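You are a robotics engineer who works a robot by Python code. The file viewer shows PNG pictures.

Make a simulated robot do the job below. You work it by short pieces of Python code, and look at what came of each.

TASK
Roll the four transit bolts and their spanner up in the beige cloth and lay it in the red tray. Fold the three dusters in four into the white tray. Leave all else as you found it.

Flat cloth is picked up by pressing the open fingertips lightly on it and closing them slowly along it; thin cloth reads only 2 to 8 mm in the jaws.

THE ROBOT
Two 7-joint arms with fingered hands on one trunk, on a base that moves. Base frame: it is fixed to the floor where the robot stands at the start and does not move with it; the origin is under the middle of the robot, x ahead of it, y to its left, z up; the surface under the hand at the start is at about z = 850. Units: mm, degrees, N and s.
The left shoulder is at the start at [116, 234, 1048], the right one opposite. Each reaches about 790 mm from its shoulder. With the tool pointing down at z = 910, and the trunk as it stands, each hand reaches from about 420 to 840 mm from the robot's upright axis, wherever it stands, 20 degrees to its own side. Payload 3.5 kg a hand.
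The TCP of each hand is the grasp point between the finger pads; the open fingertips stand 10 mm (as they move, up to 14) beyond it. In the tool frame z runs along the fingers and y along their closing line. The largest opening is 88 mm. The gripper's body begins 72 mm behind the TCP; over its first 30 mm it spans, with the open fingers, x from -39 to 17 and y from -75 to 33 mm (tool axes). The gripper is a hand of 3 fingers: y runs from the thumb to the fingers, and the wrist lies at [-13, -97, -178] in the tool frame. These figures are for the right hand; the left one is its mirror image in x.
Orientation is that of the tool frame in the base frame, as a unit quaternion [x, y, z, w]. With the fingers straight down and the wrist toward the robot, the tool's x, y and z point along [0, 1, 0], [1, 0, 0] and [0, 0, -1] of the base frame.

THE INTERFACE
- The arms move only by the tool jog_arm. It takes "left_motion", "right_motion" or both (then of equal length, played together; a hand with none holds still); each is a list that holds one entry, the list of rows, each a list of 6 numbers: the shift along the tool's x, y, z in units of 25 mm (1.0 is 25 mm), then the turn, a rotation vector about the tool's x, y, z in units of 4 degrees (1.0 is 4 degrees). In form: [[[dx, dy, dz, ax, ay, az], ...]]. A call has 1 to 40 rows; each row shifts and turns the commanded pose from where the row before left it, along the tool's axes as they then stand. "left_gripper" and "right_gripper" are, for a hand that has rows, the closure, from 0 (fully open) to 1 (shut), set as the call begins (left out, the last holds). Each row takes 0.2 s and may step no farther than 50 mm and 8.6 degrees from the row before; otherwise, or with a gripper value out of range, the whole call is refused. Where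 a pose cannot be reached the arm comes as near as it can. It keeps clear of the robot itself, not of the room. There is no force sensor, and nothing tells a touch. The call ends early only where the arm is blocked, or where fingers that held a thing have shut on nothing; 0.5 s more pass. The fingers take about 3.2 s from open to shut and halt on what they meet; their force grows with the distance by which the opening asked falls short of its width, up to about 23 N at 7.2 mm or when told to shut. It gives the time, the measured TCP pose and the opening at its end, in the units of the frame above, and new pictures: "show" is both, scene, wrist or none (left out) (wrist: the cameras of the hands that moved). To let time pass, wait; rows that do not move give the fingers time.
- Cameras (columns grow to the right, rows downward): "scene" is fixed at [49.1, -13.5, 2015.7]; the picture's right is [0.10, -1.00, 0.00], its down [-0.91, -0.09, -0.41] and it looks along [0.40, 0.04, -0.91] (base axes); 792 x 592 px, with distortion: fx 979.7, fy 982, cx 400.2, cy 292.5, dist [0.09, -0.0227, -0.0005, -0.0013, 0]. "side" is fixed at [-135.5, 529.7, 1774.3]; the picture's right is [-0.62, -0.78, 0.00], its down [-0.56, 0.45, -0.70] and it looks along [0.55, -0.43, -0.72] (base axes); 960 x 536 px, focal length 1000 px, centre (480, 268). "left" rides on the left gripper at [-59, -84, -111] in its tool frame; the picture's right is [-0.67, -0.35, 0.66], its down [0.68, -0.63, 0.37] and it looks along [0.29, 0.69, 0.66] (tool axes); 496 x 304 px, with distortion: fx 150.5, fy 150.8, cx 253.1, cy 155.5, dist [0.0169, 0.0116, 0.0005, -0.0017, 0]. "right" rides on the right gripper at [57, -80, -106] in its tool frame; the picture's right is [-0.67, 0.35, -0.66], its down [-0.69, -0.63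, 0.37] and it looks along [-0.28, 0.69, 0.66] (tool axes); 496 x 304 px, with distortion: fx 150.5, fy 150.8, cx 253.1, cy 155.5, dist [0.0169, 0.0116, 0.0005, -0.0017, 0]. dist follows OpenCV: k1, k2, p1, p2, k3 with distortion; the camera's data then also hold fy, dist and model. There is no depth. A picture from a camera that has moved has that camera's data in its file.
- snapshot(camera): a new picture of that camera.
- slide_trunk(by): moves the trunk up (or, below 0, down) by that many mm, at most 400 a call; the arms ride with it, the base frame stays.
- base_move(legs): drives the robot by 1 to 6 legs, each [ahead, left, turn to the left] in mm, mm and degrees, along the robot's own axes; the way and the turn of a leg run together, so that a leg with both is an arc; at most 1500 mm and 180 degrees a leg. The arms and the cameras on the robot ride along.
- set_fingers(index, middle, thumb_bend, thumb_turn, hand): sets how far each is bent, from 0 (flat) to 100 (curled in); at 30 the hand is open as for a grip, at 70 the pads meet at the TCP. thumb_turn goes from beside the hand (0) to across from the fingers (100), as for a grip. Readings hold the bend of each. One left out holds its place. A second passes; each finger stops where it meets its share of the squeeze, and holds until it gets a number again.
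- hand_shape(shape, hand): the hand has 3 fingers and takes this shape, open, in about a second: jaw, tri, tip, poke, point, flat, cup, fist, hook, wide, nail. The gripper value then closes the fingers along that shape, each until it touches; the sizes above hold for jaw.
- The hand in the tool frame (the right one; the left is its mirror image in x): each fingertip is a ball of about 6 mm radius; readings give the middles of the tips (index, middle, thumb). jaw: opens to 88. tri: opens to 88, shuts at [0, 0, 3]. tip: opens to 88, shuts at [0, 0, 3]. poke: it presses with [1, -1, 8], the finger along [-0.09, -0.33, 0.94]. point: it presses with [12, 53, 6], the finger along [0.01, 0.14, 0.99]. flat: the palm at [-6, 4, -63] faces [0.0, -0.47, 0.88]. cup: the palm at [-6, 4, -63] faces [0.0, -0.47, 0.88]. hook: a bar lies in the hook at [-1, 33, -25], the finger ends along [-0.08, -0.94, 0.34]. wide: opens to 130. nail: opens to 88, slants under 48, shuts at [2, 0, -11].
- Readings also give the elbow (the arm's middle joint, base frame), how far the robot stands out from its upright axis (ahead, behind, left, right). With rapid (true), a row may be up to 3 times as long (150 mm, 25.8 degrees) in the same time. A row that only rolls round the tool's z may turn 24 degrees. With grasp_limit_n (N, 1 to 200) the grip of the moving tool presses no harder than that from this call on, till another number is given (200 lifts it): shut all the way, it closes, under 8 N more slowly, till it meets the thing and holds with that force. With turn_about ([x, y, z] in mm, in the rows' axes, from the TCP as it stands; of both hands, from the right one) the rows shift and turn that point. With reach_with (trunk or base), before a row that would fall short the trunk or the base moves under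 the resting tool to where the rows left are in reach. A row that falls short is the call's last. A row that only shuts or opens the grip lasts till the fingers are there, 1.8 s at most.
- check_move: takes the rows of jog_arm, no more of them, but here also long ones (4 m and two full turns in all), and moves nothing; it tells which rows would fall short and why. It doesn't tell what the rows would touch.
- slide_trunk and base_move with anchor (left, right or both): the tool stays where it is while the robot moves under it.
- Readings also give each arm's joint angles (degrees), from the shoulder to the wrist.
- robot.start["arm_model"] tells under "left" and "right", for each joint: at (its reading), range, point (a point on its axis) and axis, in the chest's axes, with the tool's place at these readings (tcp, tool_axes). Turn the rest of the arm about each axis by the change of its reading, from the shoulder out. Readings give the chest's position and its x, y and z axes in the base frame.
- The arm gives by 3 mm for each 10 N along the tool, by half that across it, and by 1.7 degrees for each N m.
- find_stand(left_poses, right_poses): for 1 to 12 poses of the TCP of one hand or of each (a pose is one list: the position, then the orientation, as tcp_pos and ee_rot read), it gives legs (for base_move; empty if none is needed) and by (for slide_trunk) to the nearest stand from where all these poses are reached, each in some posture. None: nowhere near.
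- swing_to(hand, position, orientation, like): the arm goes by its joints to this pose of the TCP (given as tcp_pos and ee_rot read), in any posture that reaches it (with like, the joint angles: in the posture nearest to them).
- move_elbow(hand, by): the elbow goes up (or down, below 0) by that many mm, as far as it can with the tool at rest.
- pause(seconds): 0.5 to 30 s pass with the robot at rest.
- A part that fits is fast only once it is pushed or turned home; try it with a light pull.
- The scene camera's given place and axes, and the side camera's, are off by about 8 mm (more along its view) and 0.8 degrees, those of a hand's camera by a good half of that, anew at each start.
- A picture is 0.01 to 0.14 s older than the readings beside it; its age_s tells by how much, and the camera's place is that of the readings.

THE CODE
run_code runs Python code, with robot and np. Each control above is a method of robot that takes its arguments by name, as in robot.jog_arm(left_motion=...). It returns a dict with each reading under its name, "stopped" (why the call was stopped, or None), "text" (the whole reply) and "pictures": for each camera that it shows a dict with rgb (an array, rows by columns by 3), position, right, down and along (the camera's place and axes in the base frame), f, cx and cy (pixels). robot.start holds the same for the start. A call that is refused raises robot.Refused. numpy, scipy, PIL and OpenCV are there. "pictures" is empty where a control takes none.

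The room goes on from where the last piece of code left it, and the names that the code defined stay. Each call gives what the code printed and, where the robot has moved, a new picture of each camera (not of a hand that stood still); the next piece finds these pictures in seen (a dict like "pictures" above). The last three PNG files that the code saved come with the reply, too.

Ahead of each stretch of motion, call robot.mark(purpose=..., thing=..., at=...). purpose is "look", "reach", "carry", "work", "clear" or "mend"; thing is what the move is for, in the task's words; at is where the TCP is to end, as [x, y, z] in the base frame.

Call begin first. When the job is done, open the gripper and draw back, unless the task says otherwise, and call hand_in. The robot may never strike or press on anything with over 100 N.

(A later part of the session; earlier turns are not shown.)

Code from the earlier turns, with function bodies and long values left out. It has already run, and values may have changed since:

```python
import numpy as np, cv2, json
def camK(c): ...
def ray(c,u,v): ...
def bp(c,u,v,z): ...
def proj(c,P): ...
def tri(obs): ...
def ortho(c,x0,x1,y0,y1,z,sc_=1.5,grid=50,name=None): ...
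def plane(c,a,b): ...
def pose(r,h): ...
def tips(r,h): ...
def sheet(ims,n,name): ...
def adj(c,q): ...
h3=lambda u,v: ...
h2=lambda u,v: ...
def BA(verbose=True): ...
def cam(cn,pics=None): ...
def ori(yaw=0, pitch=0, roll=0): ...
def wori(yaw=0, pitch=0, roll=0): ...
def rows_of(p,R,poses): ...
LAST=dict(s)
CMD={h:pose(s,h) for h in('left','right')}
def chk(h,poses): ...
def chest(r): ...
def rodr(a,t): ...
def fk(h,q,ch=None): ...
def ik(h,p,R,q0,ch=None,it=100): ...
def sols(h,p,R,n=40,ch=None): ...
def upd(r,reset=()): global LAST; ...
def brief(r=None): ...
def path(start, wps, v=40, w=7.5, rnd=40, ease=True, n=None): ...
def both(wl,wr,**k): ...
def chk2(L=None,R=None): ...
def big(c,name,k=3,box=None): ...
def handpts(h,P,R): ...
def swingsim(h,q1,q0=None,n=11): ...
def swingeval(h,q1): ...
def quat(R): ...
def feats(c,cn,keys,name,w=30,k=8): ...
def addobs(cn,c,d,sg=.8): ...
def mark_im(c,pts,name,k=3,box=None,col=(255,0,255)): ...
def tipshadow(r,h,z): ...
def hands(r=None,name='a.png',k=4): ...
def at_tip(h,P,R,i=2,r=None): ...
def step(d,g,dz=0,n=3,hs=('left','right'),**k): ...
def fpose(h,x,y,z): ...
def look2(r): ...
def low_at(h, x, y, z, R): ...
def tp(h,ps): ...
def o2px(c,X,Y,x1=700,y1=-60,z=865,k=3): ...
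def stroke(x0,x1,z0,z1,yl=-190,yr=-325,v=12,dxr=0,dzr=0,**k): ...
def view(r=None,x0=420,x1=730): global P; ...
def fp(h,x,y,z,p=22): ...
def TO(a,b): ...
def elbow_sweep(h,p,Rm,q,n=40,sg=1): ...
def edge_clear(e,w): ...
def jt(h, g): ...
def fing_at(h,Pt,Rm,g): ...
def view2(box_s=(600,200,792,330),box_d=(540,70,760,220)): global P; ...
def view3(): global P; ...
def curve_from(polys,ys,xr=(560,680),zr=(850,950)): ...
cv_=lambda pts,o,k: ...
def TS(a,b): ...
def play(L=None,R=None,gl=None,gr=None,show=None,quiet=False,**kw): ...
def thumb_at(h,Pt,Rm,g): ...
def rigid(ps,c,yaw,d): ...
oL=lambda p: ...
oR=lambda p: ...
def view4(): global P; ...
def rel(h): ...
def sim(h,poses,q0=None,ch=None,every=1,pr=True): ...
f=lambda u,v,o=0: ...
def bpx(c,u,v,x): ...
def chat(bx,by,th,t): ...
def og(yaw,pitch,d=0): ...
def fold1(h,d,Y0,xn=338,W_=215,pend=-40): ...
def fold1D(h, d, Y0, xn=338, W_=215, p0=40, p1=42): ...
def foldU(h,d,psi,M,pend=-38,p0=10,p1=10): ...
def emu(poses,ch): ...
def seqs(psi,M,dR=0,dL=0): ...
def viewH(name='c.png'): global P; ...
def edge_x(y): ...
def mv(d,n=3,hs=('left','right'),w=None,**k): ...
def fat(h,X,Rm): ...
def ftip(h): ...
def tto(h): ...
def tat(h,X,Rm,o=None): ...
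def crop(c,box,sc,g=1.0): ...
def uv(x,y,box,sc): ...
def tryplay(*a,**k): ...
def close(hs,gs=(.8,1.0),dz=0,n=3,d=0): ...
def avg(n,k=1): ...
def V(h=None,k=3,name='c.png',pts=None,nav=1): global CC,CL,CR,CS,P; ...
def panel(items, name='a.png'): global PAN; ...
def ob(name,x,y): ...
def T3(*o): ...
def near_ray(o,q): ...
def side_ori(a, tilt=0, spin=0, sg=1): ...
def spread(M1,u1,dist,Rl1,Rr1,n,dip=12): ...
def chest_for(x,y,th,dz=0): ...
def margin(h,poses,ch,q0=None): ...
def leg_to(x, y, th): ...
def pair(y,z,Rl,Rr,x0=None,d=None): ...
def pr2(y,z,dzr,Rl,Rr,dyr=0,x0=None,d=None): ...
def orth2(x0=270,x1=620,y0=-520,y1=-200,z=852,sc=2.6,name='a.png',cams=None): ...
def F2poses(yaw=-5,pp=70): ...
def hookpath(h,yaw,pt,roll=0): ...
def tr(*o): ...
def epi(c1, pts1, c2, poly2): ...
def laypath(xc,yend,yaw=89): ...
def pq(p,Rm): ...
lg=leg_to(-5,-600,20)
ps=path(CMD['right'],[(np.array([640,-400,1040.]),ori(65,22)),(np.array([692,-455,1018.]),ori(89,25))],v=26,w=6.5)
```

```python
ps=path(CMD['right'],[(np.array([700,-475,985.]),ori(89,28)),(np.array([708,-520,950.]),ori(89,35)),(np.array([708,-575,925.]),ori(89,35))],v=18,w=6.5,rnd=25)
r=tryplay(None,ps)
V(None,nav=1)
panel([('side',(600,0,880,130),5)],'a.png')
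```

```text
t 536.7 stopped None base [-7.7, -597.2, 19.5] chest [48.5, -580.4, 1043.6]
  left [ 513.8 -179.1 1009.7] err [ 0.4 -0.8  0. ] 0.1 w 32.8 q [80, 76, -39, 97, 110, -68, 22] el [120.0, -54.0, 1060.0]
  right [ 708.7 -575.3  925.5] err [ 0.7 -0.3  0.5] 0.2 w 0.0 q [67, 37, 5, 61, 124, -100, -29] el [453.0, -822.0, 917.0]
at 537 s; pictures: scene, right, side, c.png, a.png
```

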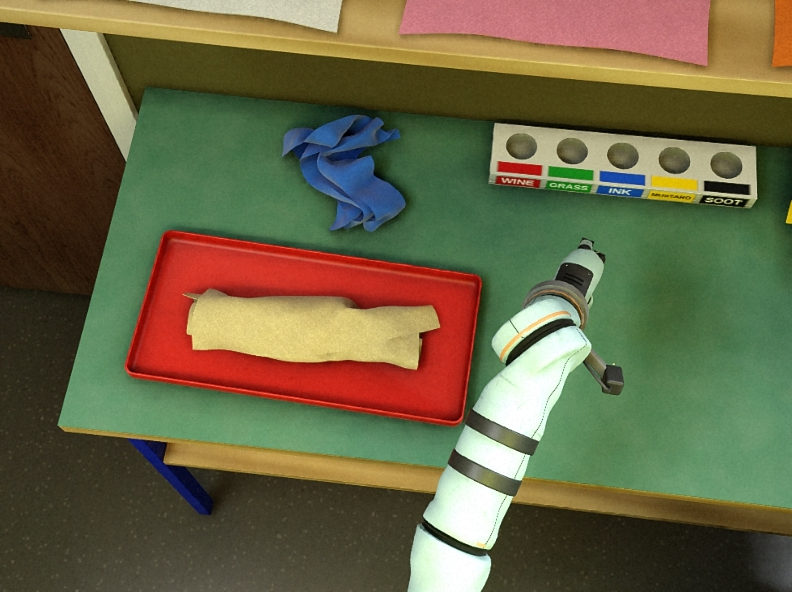

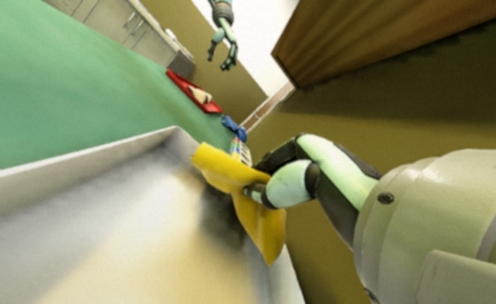

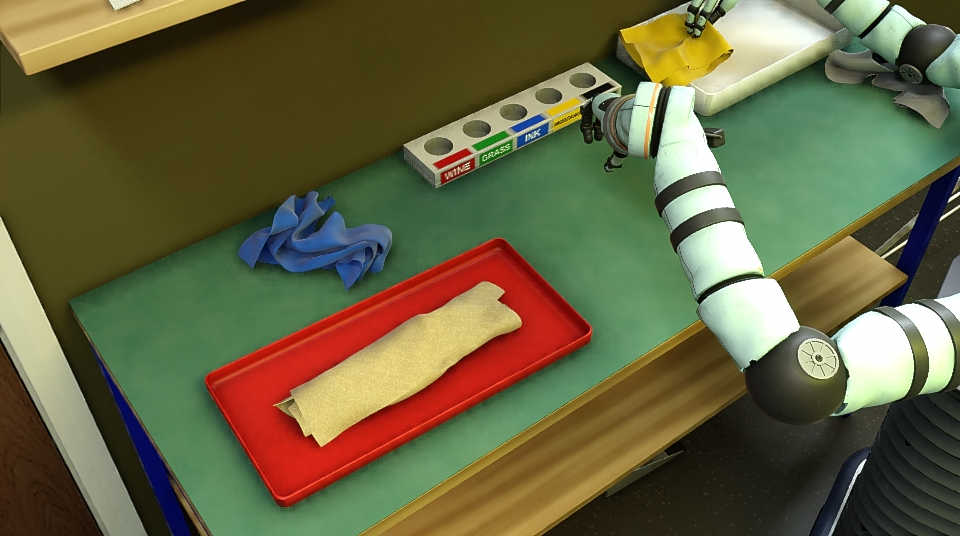

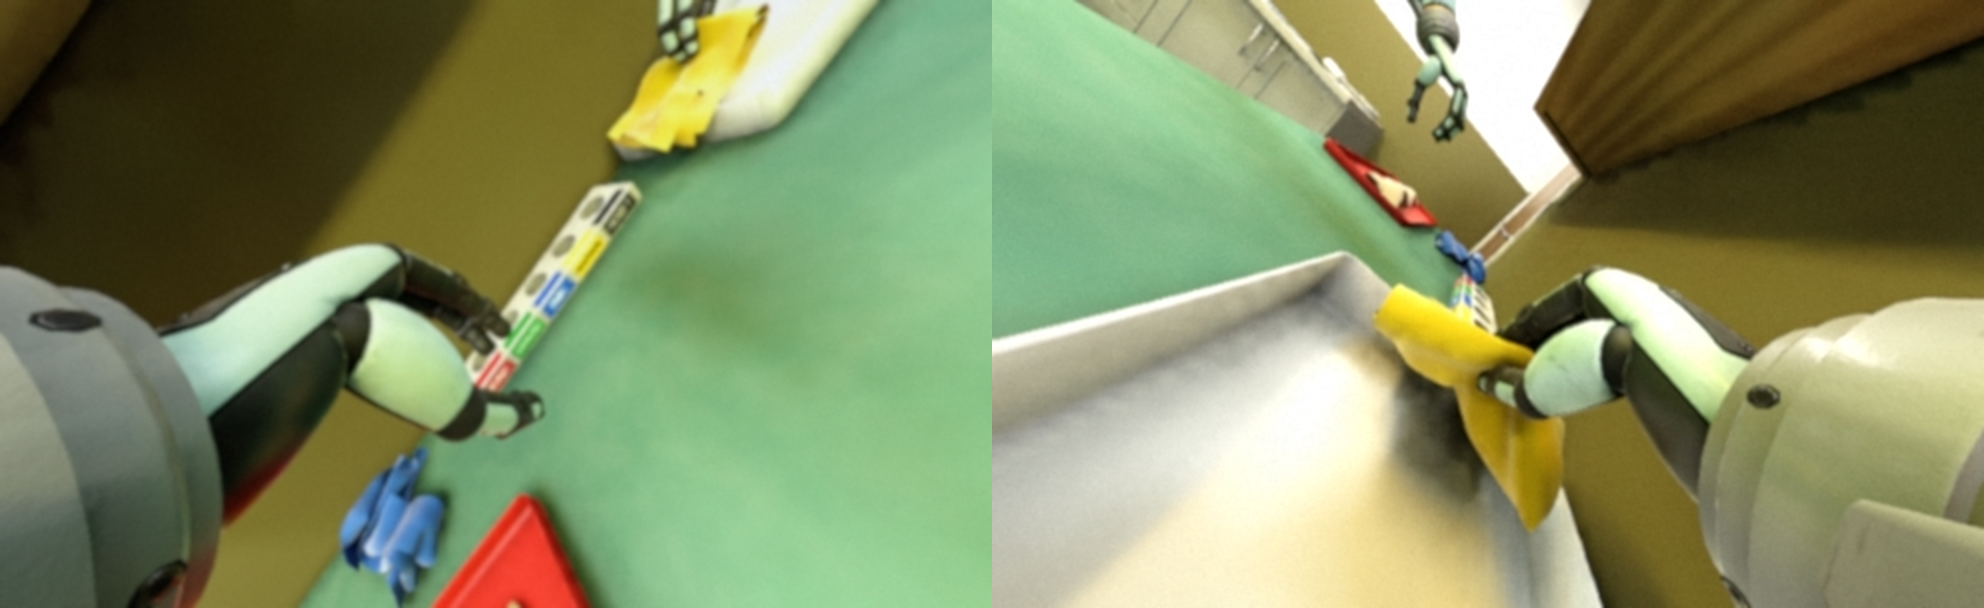

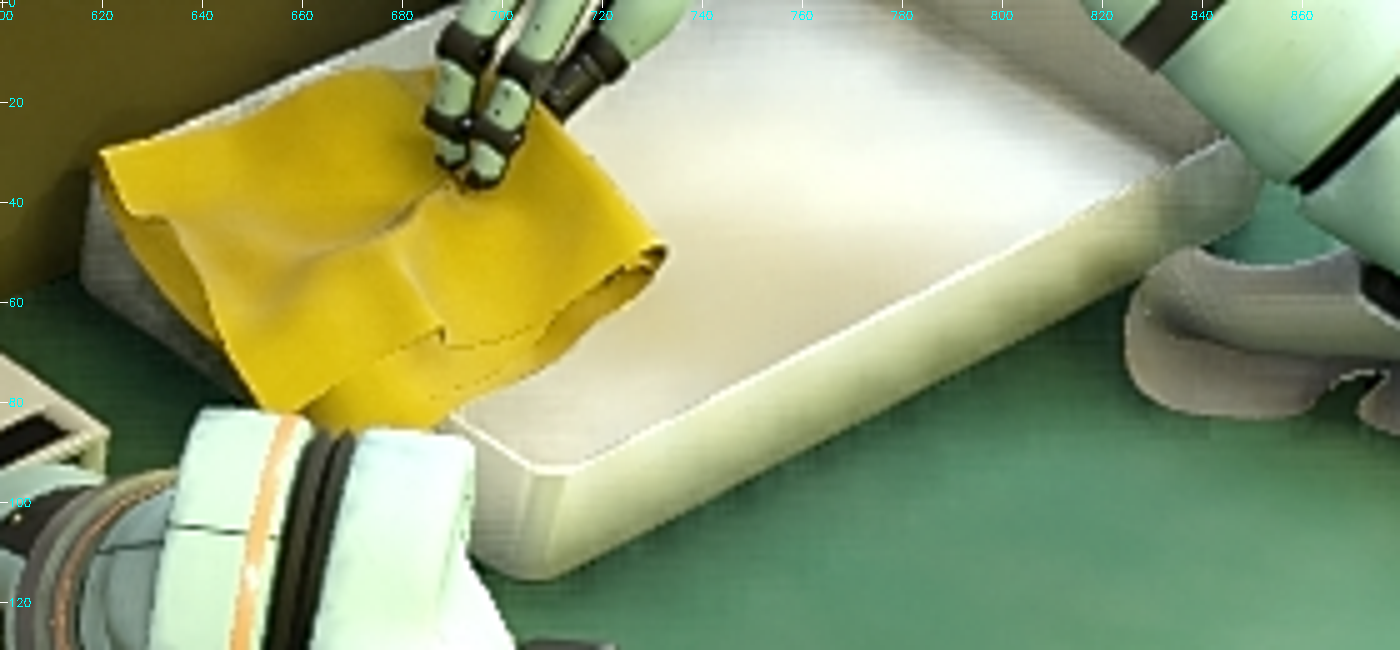

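```python
r=upd(robot.move_elbow(hand='right',by=140)); brief()
ps=path(CMD['right'],[(np.array([700,-620,897.]),ori(89,36)),(np.array([697,-680,876.]),ori(89,28))],v=18,w=6.5,rnd=25)
print(chk2(None,ps))
r=tryplay(None,ps)
V(None,nav=1)
panel([('side',(600,0,880,130),5)],'a.png')
```

```text
t 539.0 stopped None base [-7.7, -597.1, 19.5] chest [48.1, -580.1, 1044.3]
  left [ 513.4 -178.6 1009.7] err [ 0.  -0.3  0. ] 0.1 w 32.8 q [80, 76, -39, 97, 110, -68, 22] el [120.0, -54.0, 1060.0]
  right [ 709.  -575.   926.1] err [1.  0.  1.1] 0.3 w 0.0 q [108, 10, 113, 62, 39, -152, -42] el [451.0, -645.0, 1048.0]
every row is in reach
t 541.0 stopped None base [-7.7, -597.1, 19.5] chest [49.0, -580.0, 1042.5]
  left [ 513.6 -178.7 1009.8] err [ 0.2 -0.4  0.1] 0.1 w 32.8 q [81, 76, -39, 97, 110, -68, 22] el [120.0, -53.0, 1059.0]
  right [ 697.5 -679.6  876.5] err [0.5 0.4 0.5] 0.3 w 0.0 q [108, 20, 124, 63, 22, -159, -52] el [472.0, -694.0, 1057.0]
at 541 s; pictures: scene, right, side, c.png, a.png
```

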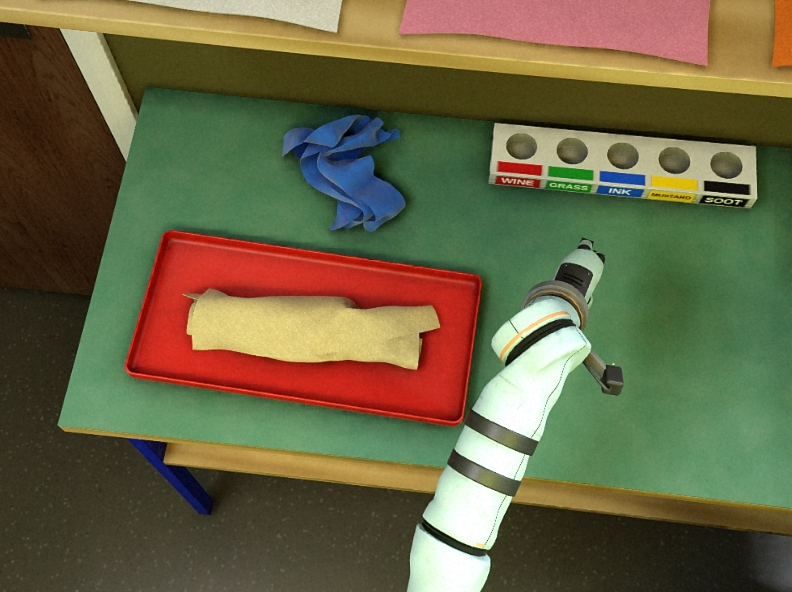

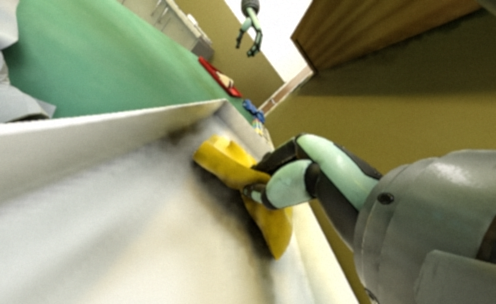

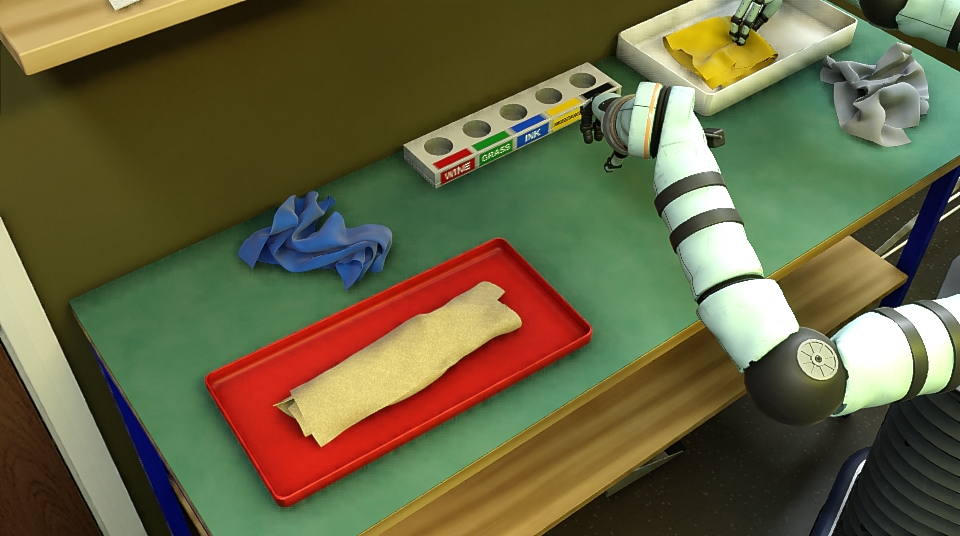

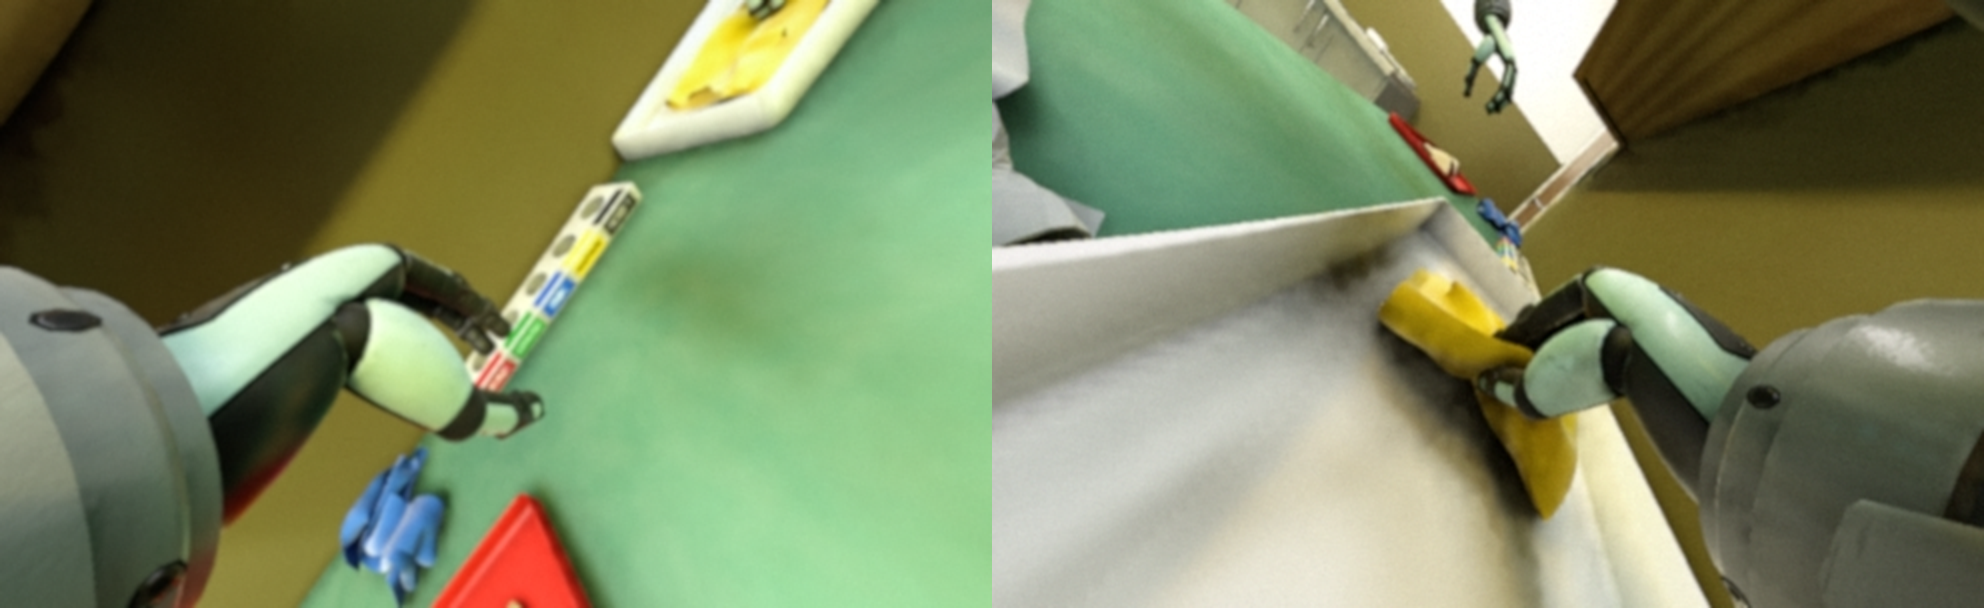

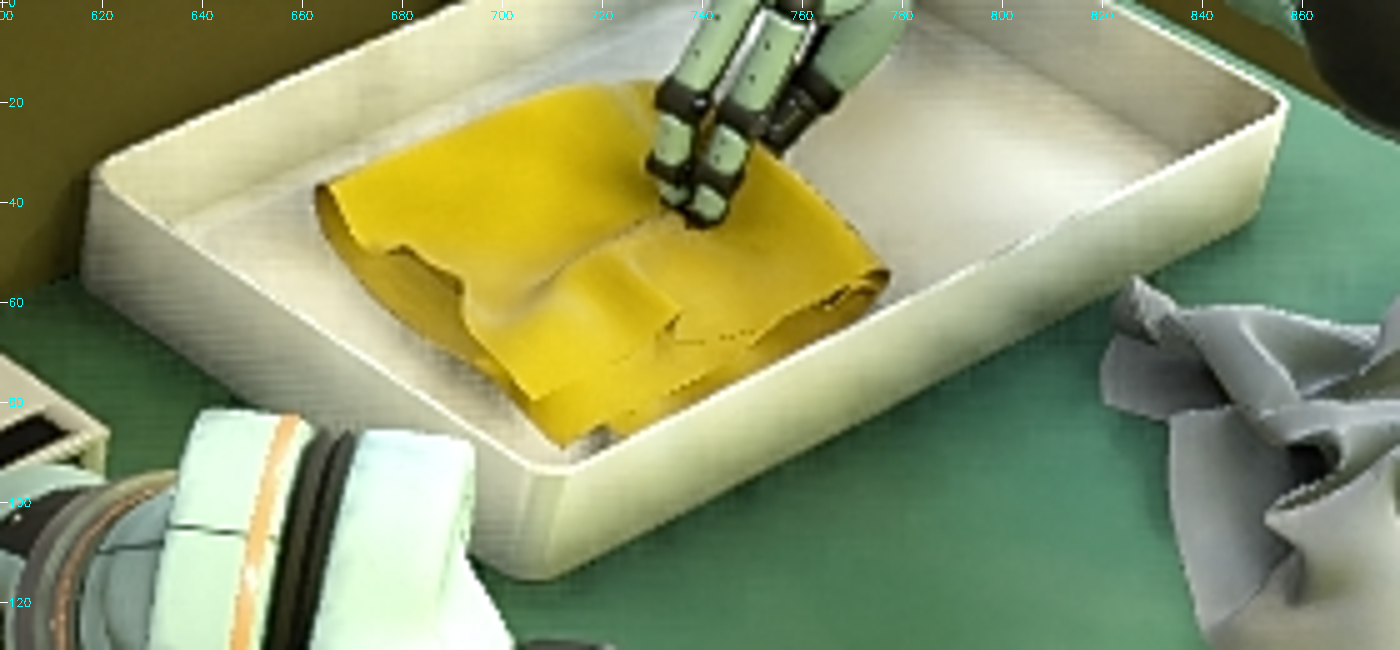

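```python
ps=path(CMD['right'],[(np.array([698,-725,871.]),ori(89,20)),(np.array([698,-780,868.]),ori(89,9))],v=18,w=6.5,rnd=25)
print(chk2(None,ps))
o=sim('right',ps,every=2)
```

```text
every row is in reach
  r [ 697 -690  875] e 0.000 [ 107   21  121   62   23 -159  -52] el [ 474 -698 1049] wr [ 707 -855  991]
  r [ 698 -725  871] e 0.000 [ 106   23  117   61   20 -159  -53] el [ 477 -711 1048] wr [ 708 -877 1005]
  r [ 698 -760  869] e 0.000 [ 104   25  112   59   18 -159  -54] el [ 480 -722 1045] wr [ 708 -895 1020]
  r [ 698 -780  868] e 0.000 [ 103   25  109   59   17 -159  -54] el [ 481 -729 1042] wr [ 709 -904 1028]
at 541 s; pictures: scene, side
```

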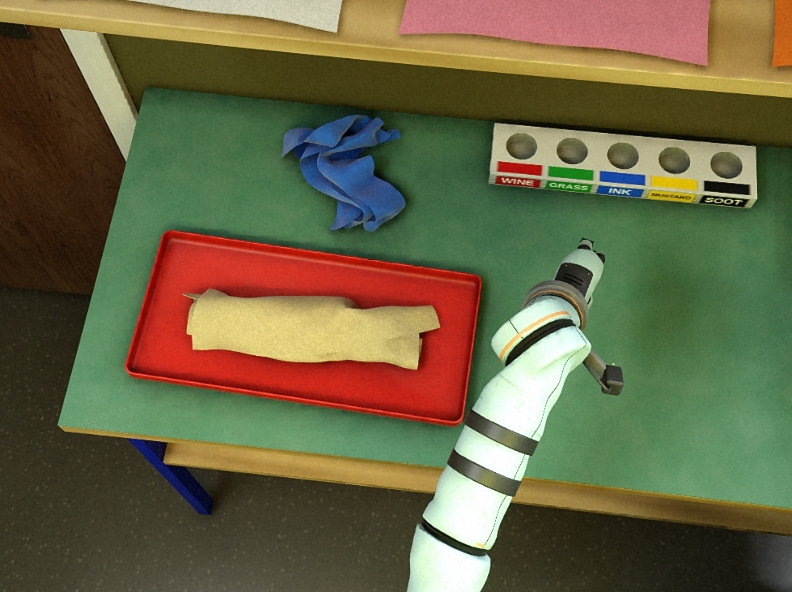

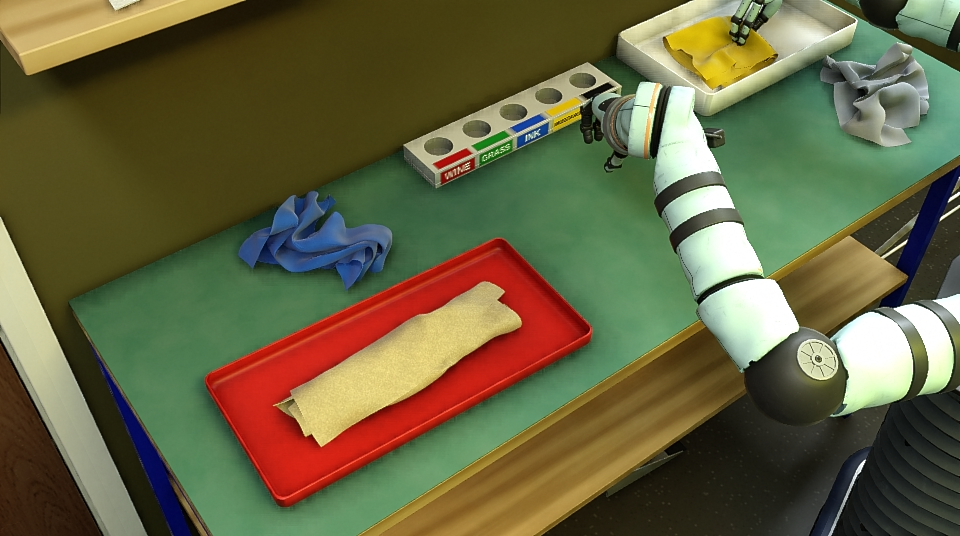

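```python
ps=path(CMD['right'],[(np.array([698,-725,871.]),ori(89,20)),(np.array([698,-772,867.]),ori(89,7))],v=18,w=6.5,rnd=25)
r=tryplay(None,ps)
robot.mark(purpose='clear',thing='yellow duster',at=[690,-795,960])
F=tips(r,'right')[:2].mean(0); Rm=CMD['right'][1]
W=[fing_at('right',F+np.array([0,0,1.])*(i+1),Rm,1-.42*min(1,(i+1)/6)) for i in range(7)]
r=tryplay(None,W,gr=.58); print(tips(r,'right').round(1))
V(None,nav=1)
panel([('side',(640,0,880,110),6)],'a.png')
```

```text
t 542.8 stopped None base [-7.7, -597.1, 19.5] chest [48.0, -579.7, 1043.7]
  left [ 513.3 -178.2 1009.4] err [-0.1  0.1 -0.3] 0.0 w 32.8 q [80, 76, -39, 97, 110, -68, 22] el [120.0, -54.0, 1060.0]
  right [ 698.1 -771.5  869.2] err [0.1 0.5 2.2] 0.1 w 0.0 q [106, 24, 112, 61, 4, -152, -62] el [477.0, -718.0, 1056.0]
t 544.6 stopped None base [-7.7, -597.2, 19.5] chest [48.6, -580.5, 1043.7]
  left [ 513.8 -179.  1009.8] err [ 0.4 -0.7  0.1] 0.1 w 32.8 q [80, 76, -39, 97, 110, -68, 22] el [120.0, -54.0, 1060.0]
  right [ 697.6 -789.8  874.8] err [ 0.7 -0.8  0.5] 0.1 w 36.1 q [106, 27, 113, 60, 4, -154, -62] el [480.0, -731.0, 1062.0]
[[ 693.7 -764.7  873.7]
 [ 707.1 -764.8  874.8]
 [ 698.3 -814.5  868.6]]
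at 545 s; pictures: scene, right, side, c.png, a.png
```

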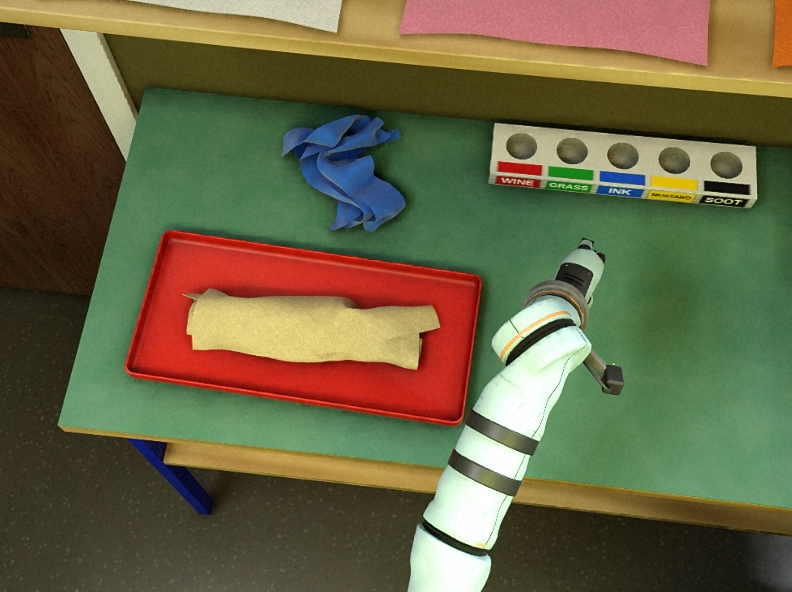

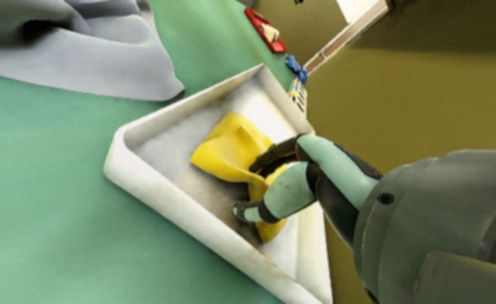

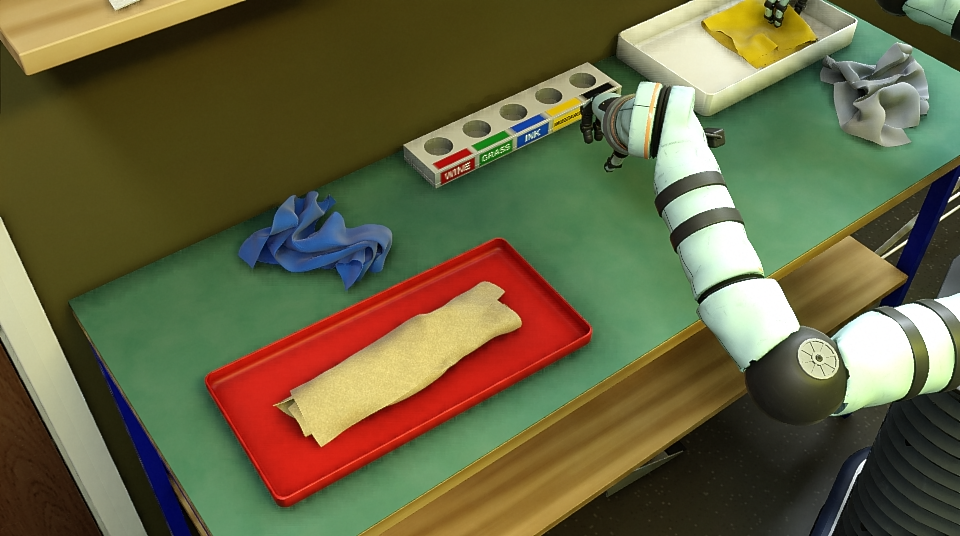

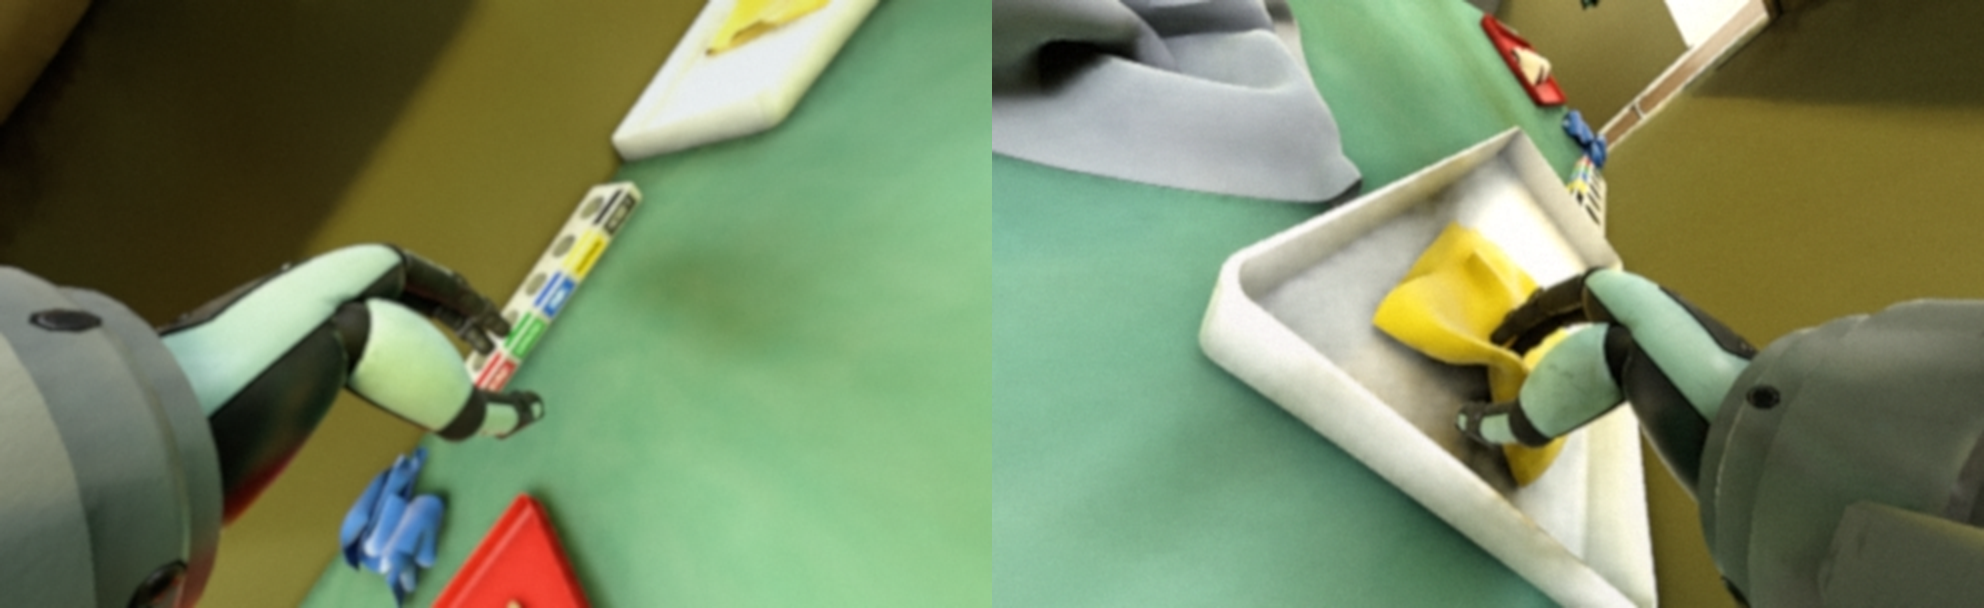

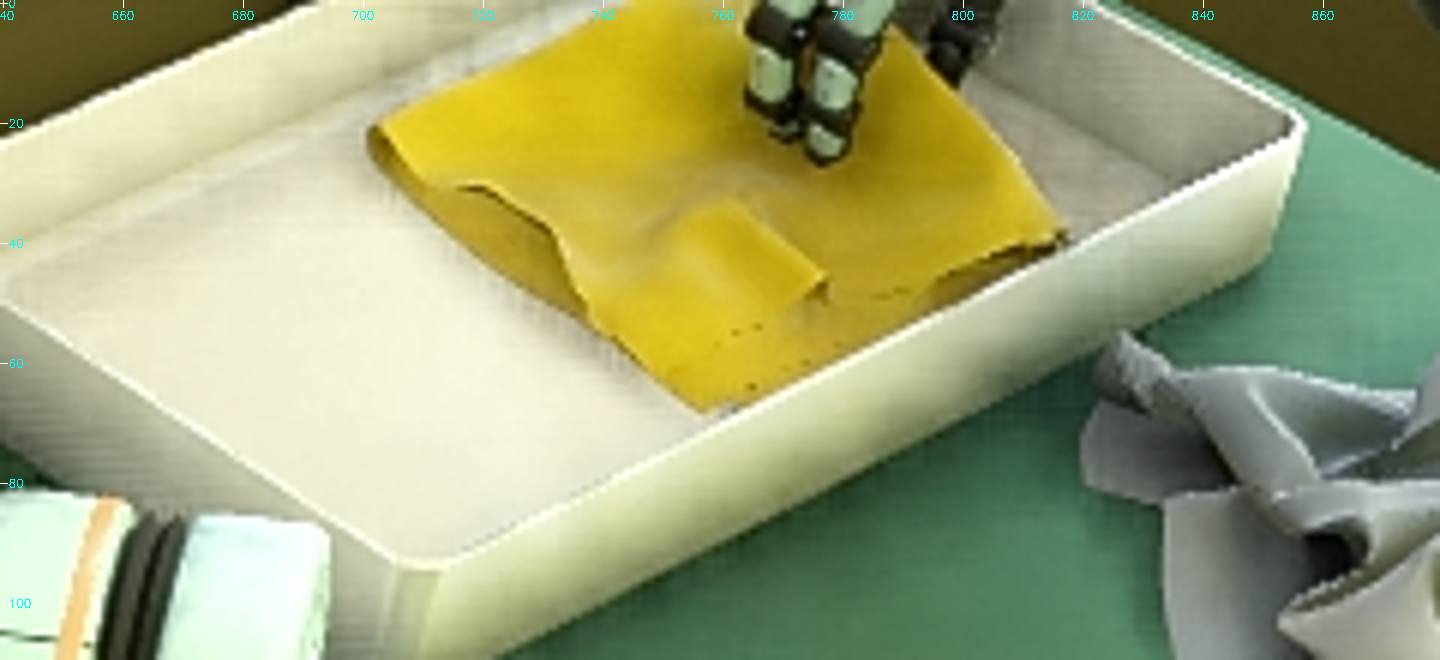

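```python
ps=path(CMD['right'],[(np.array([698,-800,935.]),ori(85,5)),(np.array([600,-740,1000.]),ori(35,0))],v=28,w=7,rnd=30)
print(chk2(None,ps))
o=sim('right',ps,every=3)
r=tryplay(None,ps,gr=.62)
V('right',nav=3)
panel([('side',(800,20,950,160),7)],'a.png')
```

```text
right hand would fall short: row 10 (row 10: the arm would meet the robot's body; short by 12.0 mm and 5.0 degrees; another posture of the arm reaches the last pose; with reach_with the robot looks for a place from which the rows are in reach)
  r [ 697 -792  889] e 0.001 [ 107   27  112   59    3 -153  -60] el [ 480 -731 1067] wr [ 706 -909 1055]
  r [ 681 -790  946] e 0.000 [ 116   22  108   73    0 -153  -55] el [ 467 -695 1106] wr [ 669 -899 1116]
  r [ 642 -765  972] e 0.000 [ 119    8  100   97   -2 -149  -46] el [ 436 -624 1106] wr [ 596 -859 1146]
  r [ 605 -743  997] e 0.000 [ 119   -5   91  113   -8 -143  -35] el [ 398 -573 1094] wr [ 535 -812 1174]
  r [ 600 -740 1000] e 0.000 [ 119   -6   90  114   -9 -142  -34] el [ 393 -567 1092] wr [ 528 -806 1178]
t 548.0 stopped None base [-7.7, -597.2, 19.5] chest [48.1, -580.4, 1043.8]
  left [ 513.9 -178.9 1009.5] err [ 0.5 -0.6 -0.2] 0.1 w 32.8 q [80, 75, -39, 97, 110, -68, 22] el [120.0, -54.0, 1060.0]
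  right [ 613.9 -748.9  992. ] err [13.9 -8.9 -8. ] 7.2 w 33.5 q [151, 11, 128, 109, -60, -91, -78] el [356.0, -627.0, 1254.0]
SHORT: ["right hand out of reach, approached as far as the arm can: row 10 (row 10: the arm would meet the robot's body; short by 12.0 mm and 5.0 degrees)"]
at 548 s; pictures: scene, right, side, c.png, a.png
```

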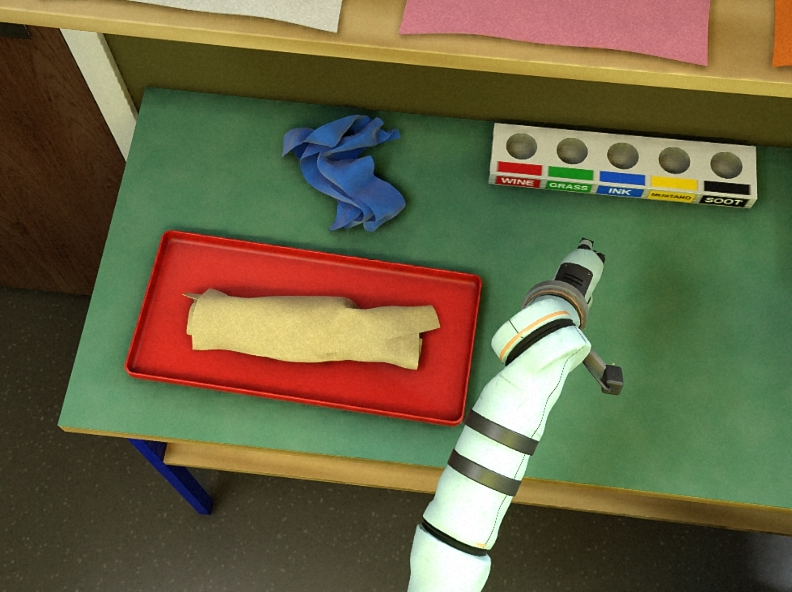

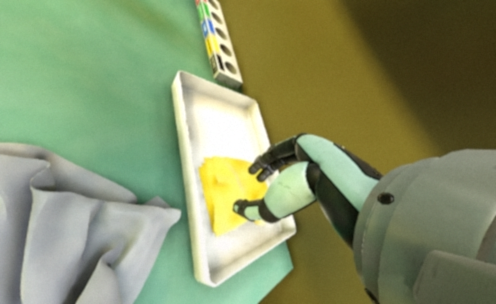

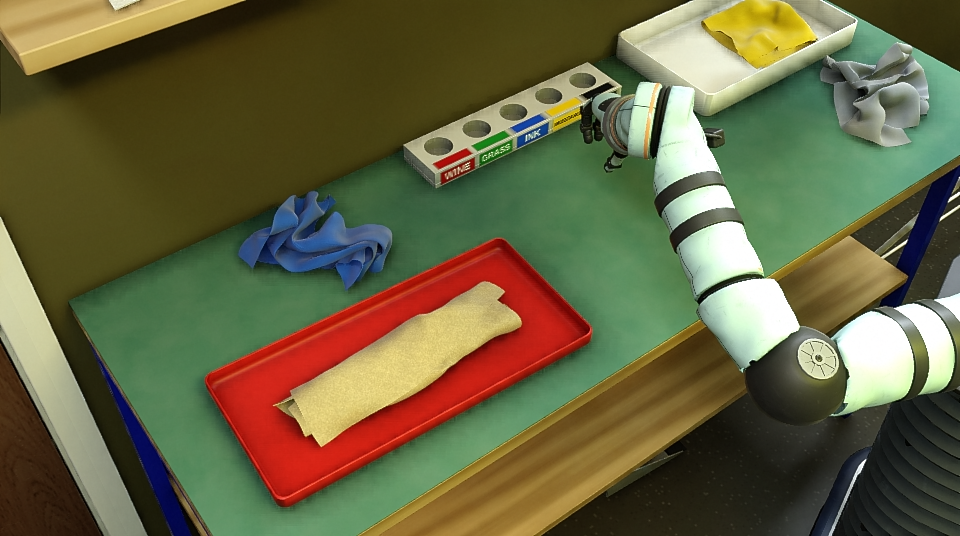

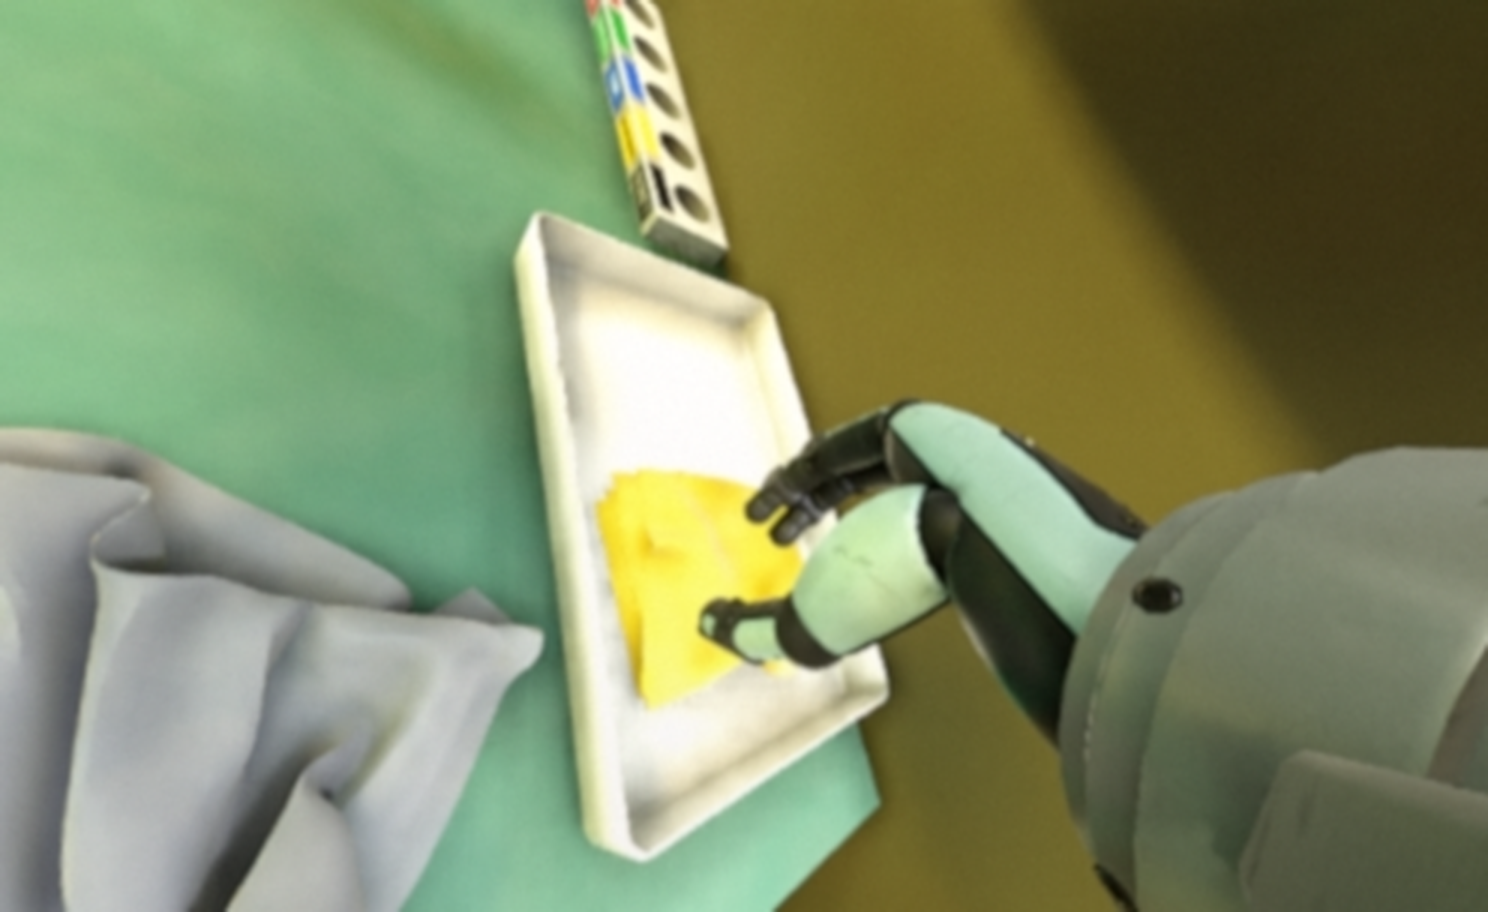

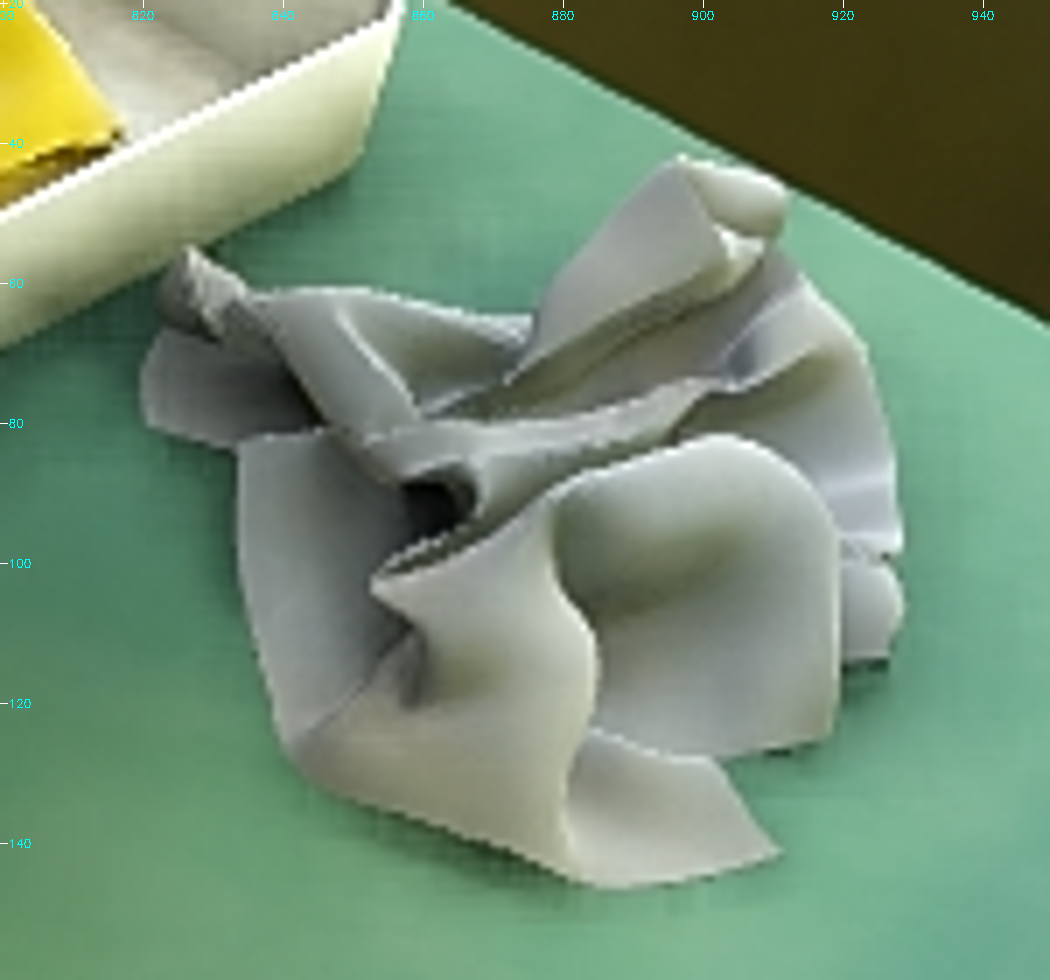

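```python
tr(('side',826.5,55),('right',180.5,211))
tr(('side',820,78),('right',158,197))
tr(('side',853,103),('right',49,162))
panel([('right',(0,130,200,304),5),('side',(810,30,940,155),7)],'a.png')
for z in (853,870,890): print(z,[bp(CS,*p,z).round().tolist() for p in [(910.5,141),(918,124),(926,114),(897,42),(928,98)]])
```

```text
[ 582.  -749.1  875.8] [0.2 0.2]
[ 564.  -720.5  853.1] [1.1 1.1]
[ 474.7 -673.1  878.2] [0.6 0.6]
853 [[380.0, -697.0, 853.0], [398.0, -741.0, 853.0], [405.0, -772.0, 853.0], [552.0, -905.0, 853.0], [427.0, -810.0, 853.0]]
870 [[371.0, -674.0, 870.0], [388.0, -717.0, 870.0], [395.0, -748.0, 870.0], [539.0, -879.0, 870.0], [417.0, -785.0, 870.0]]
890 [[359.0, -647.0, 890.0], [376.0, -690.0, 890.0], [383.0, -720.0, 890.0], [524.0, -848.0, 890.0], [405.0, -756.0, 890.0]]
at 548 s; pictures: a.png
```

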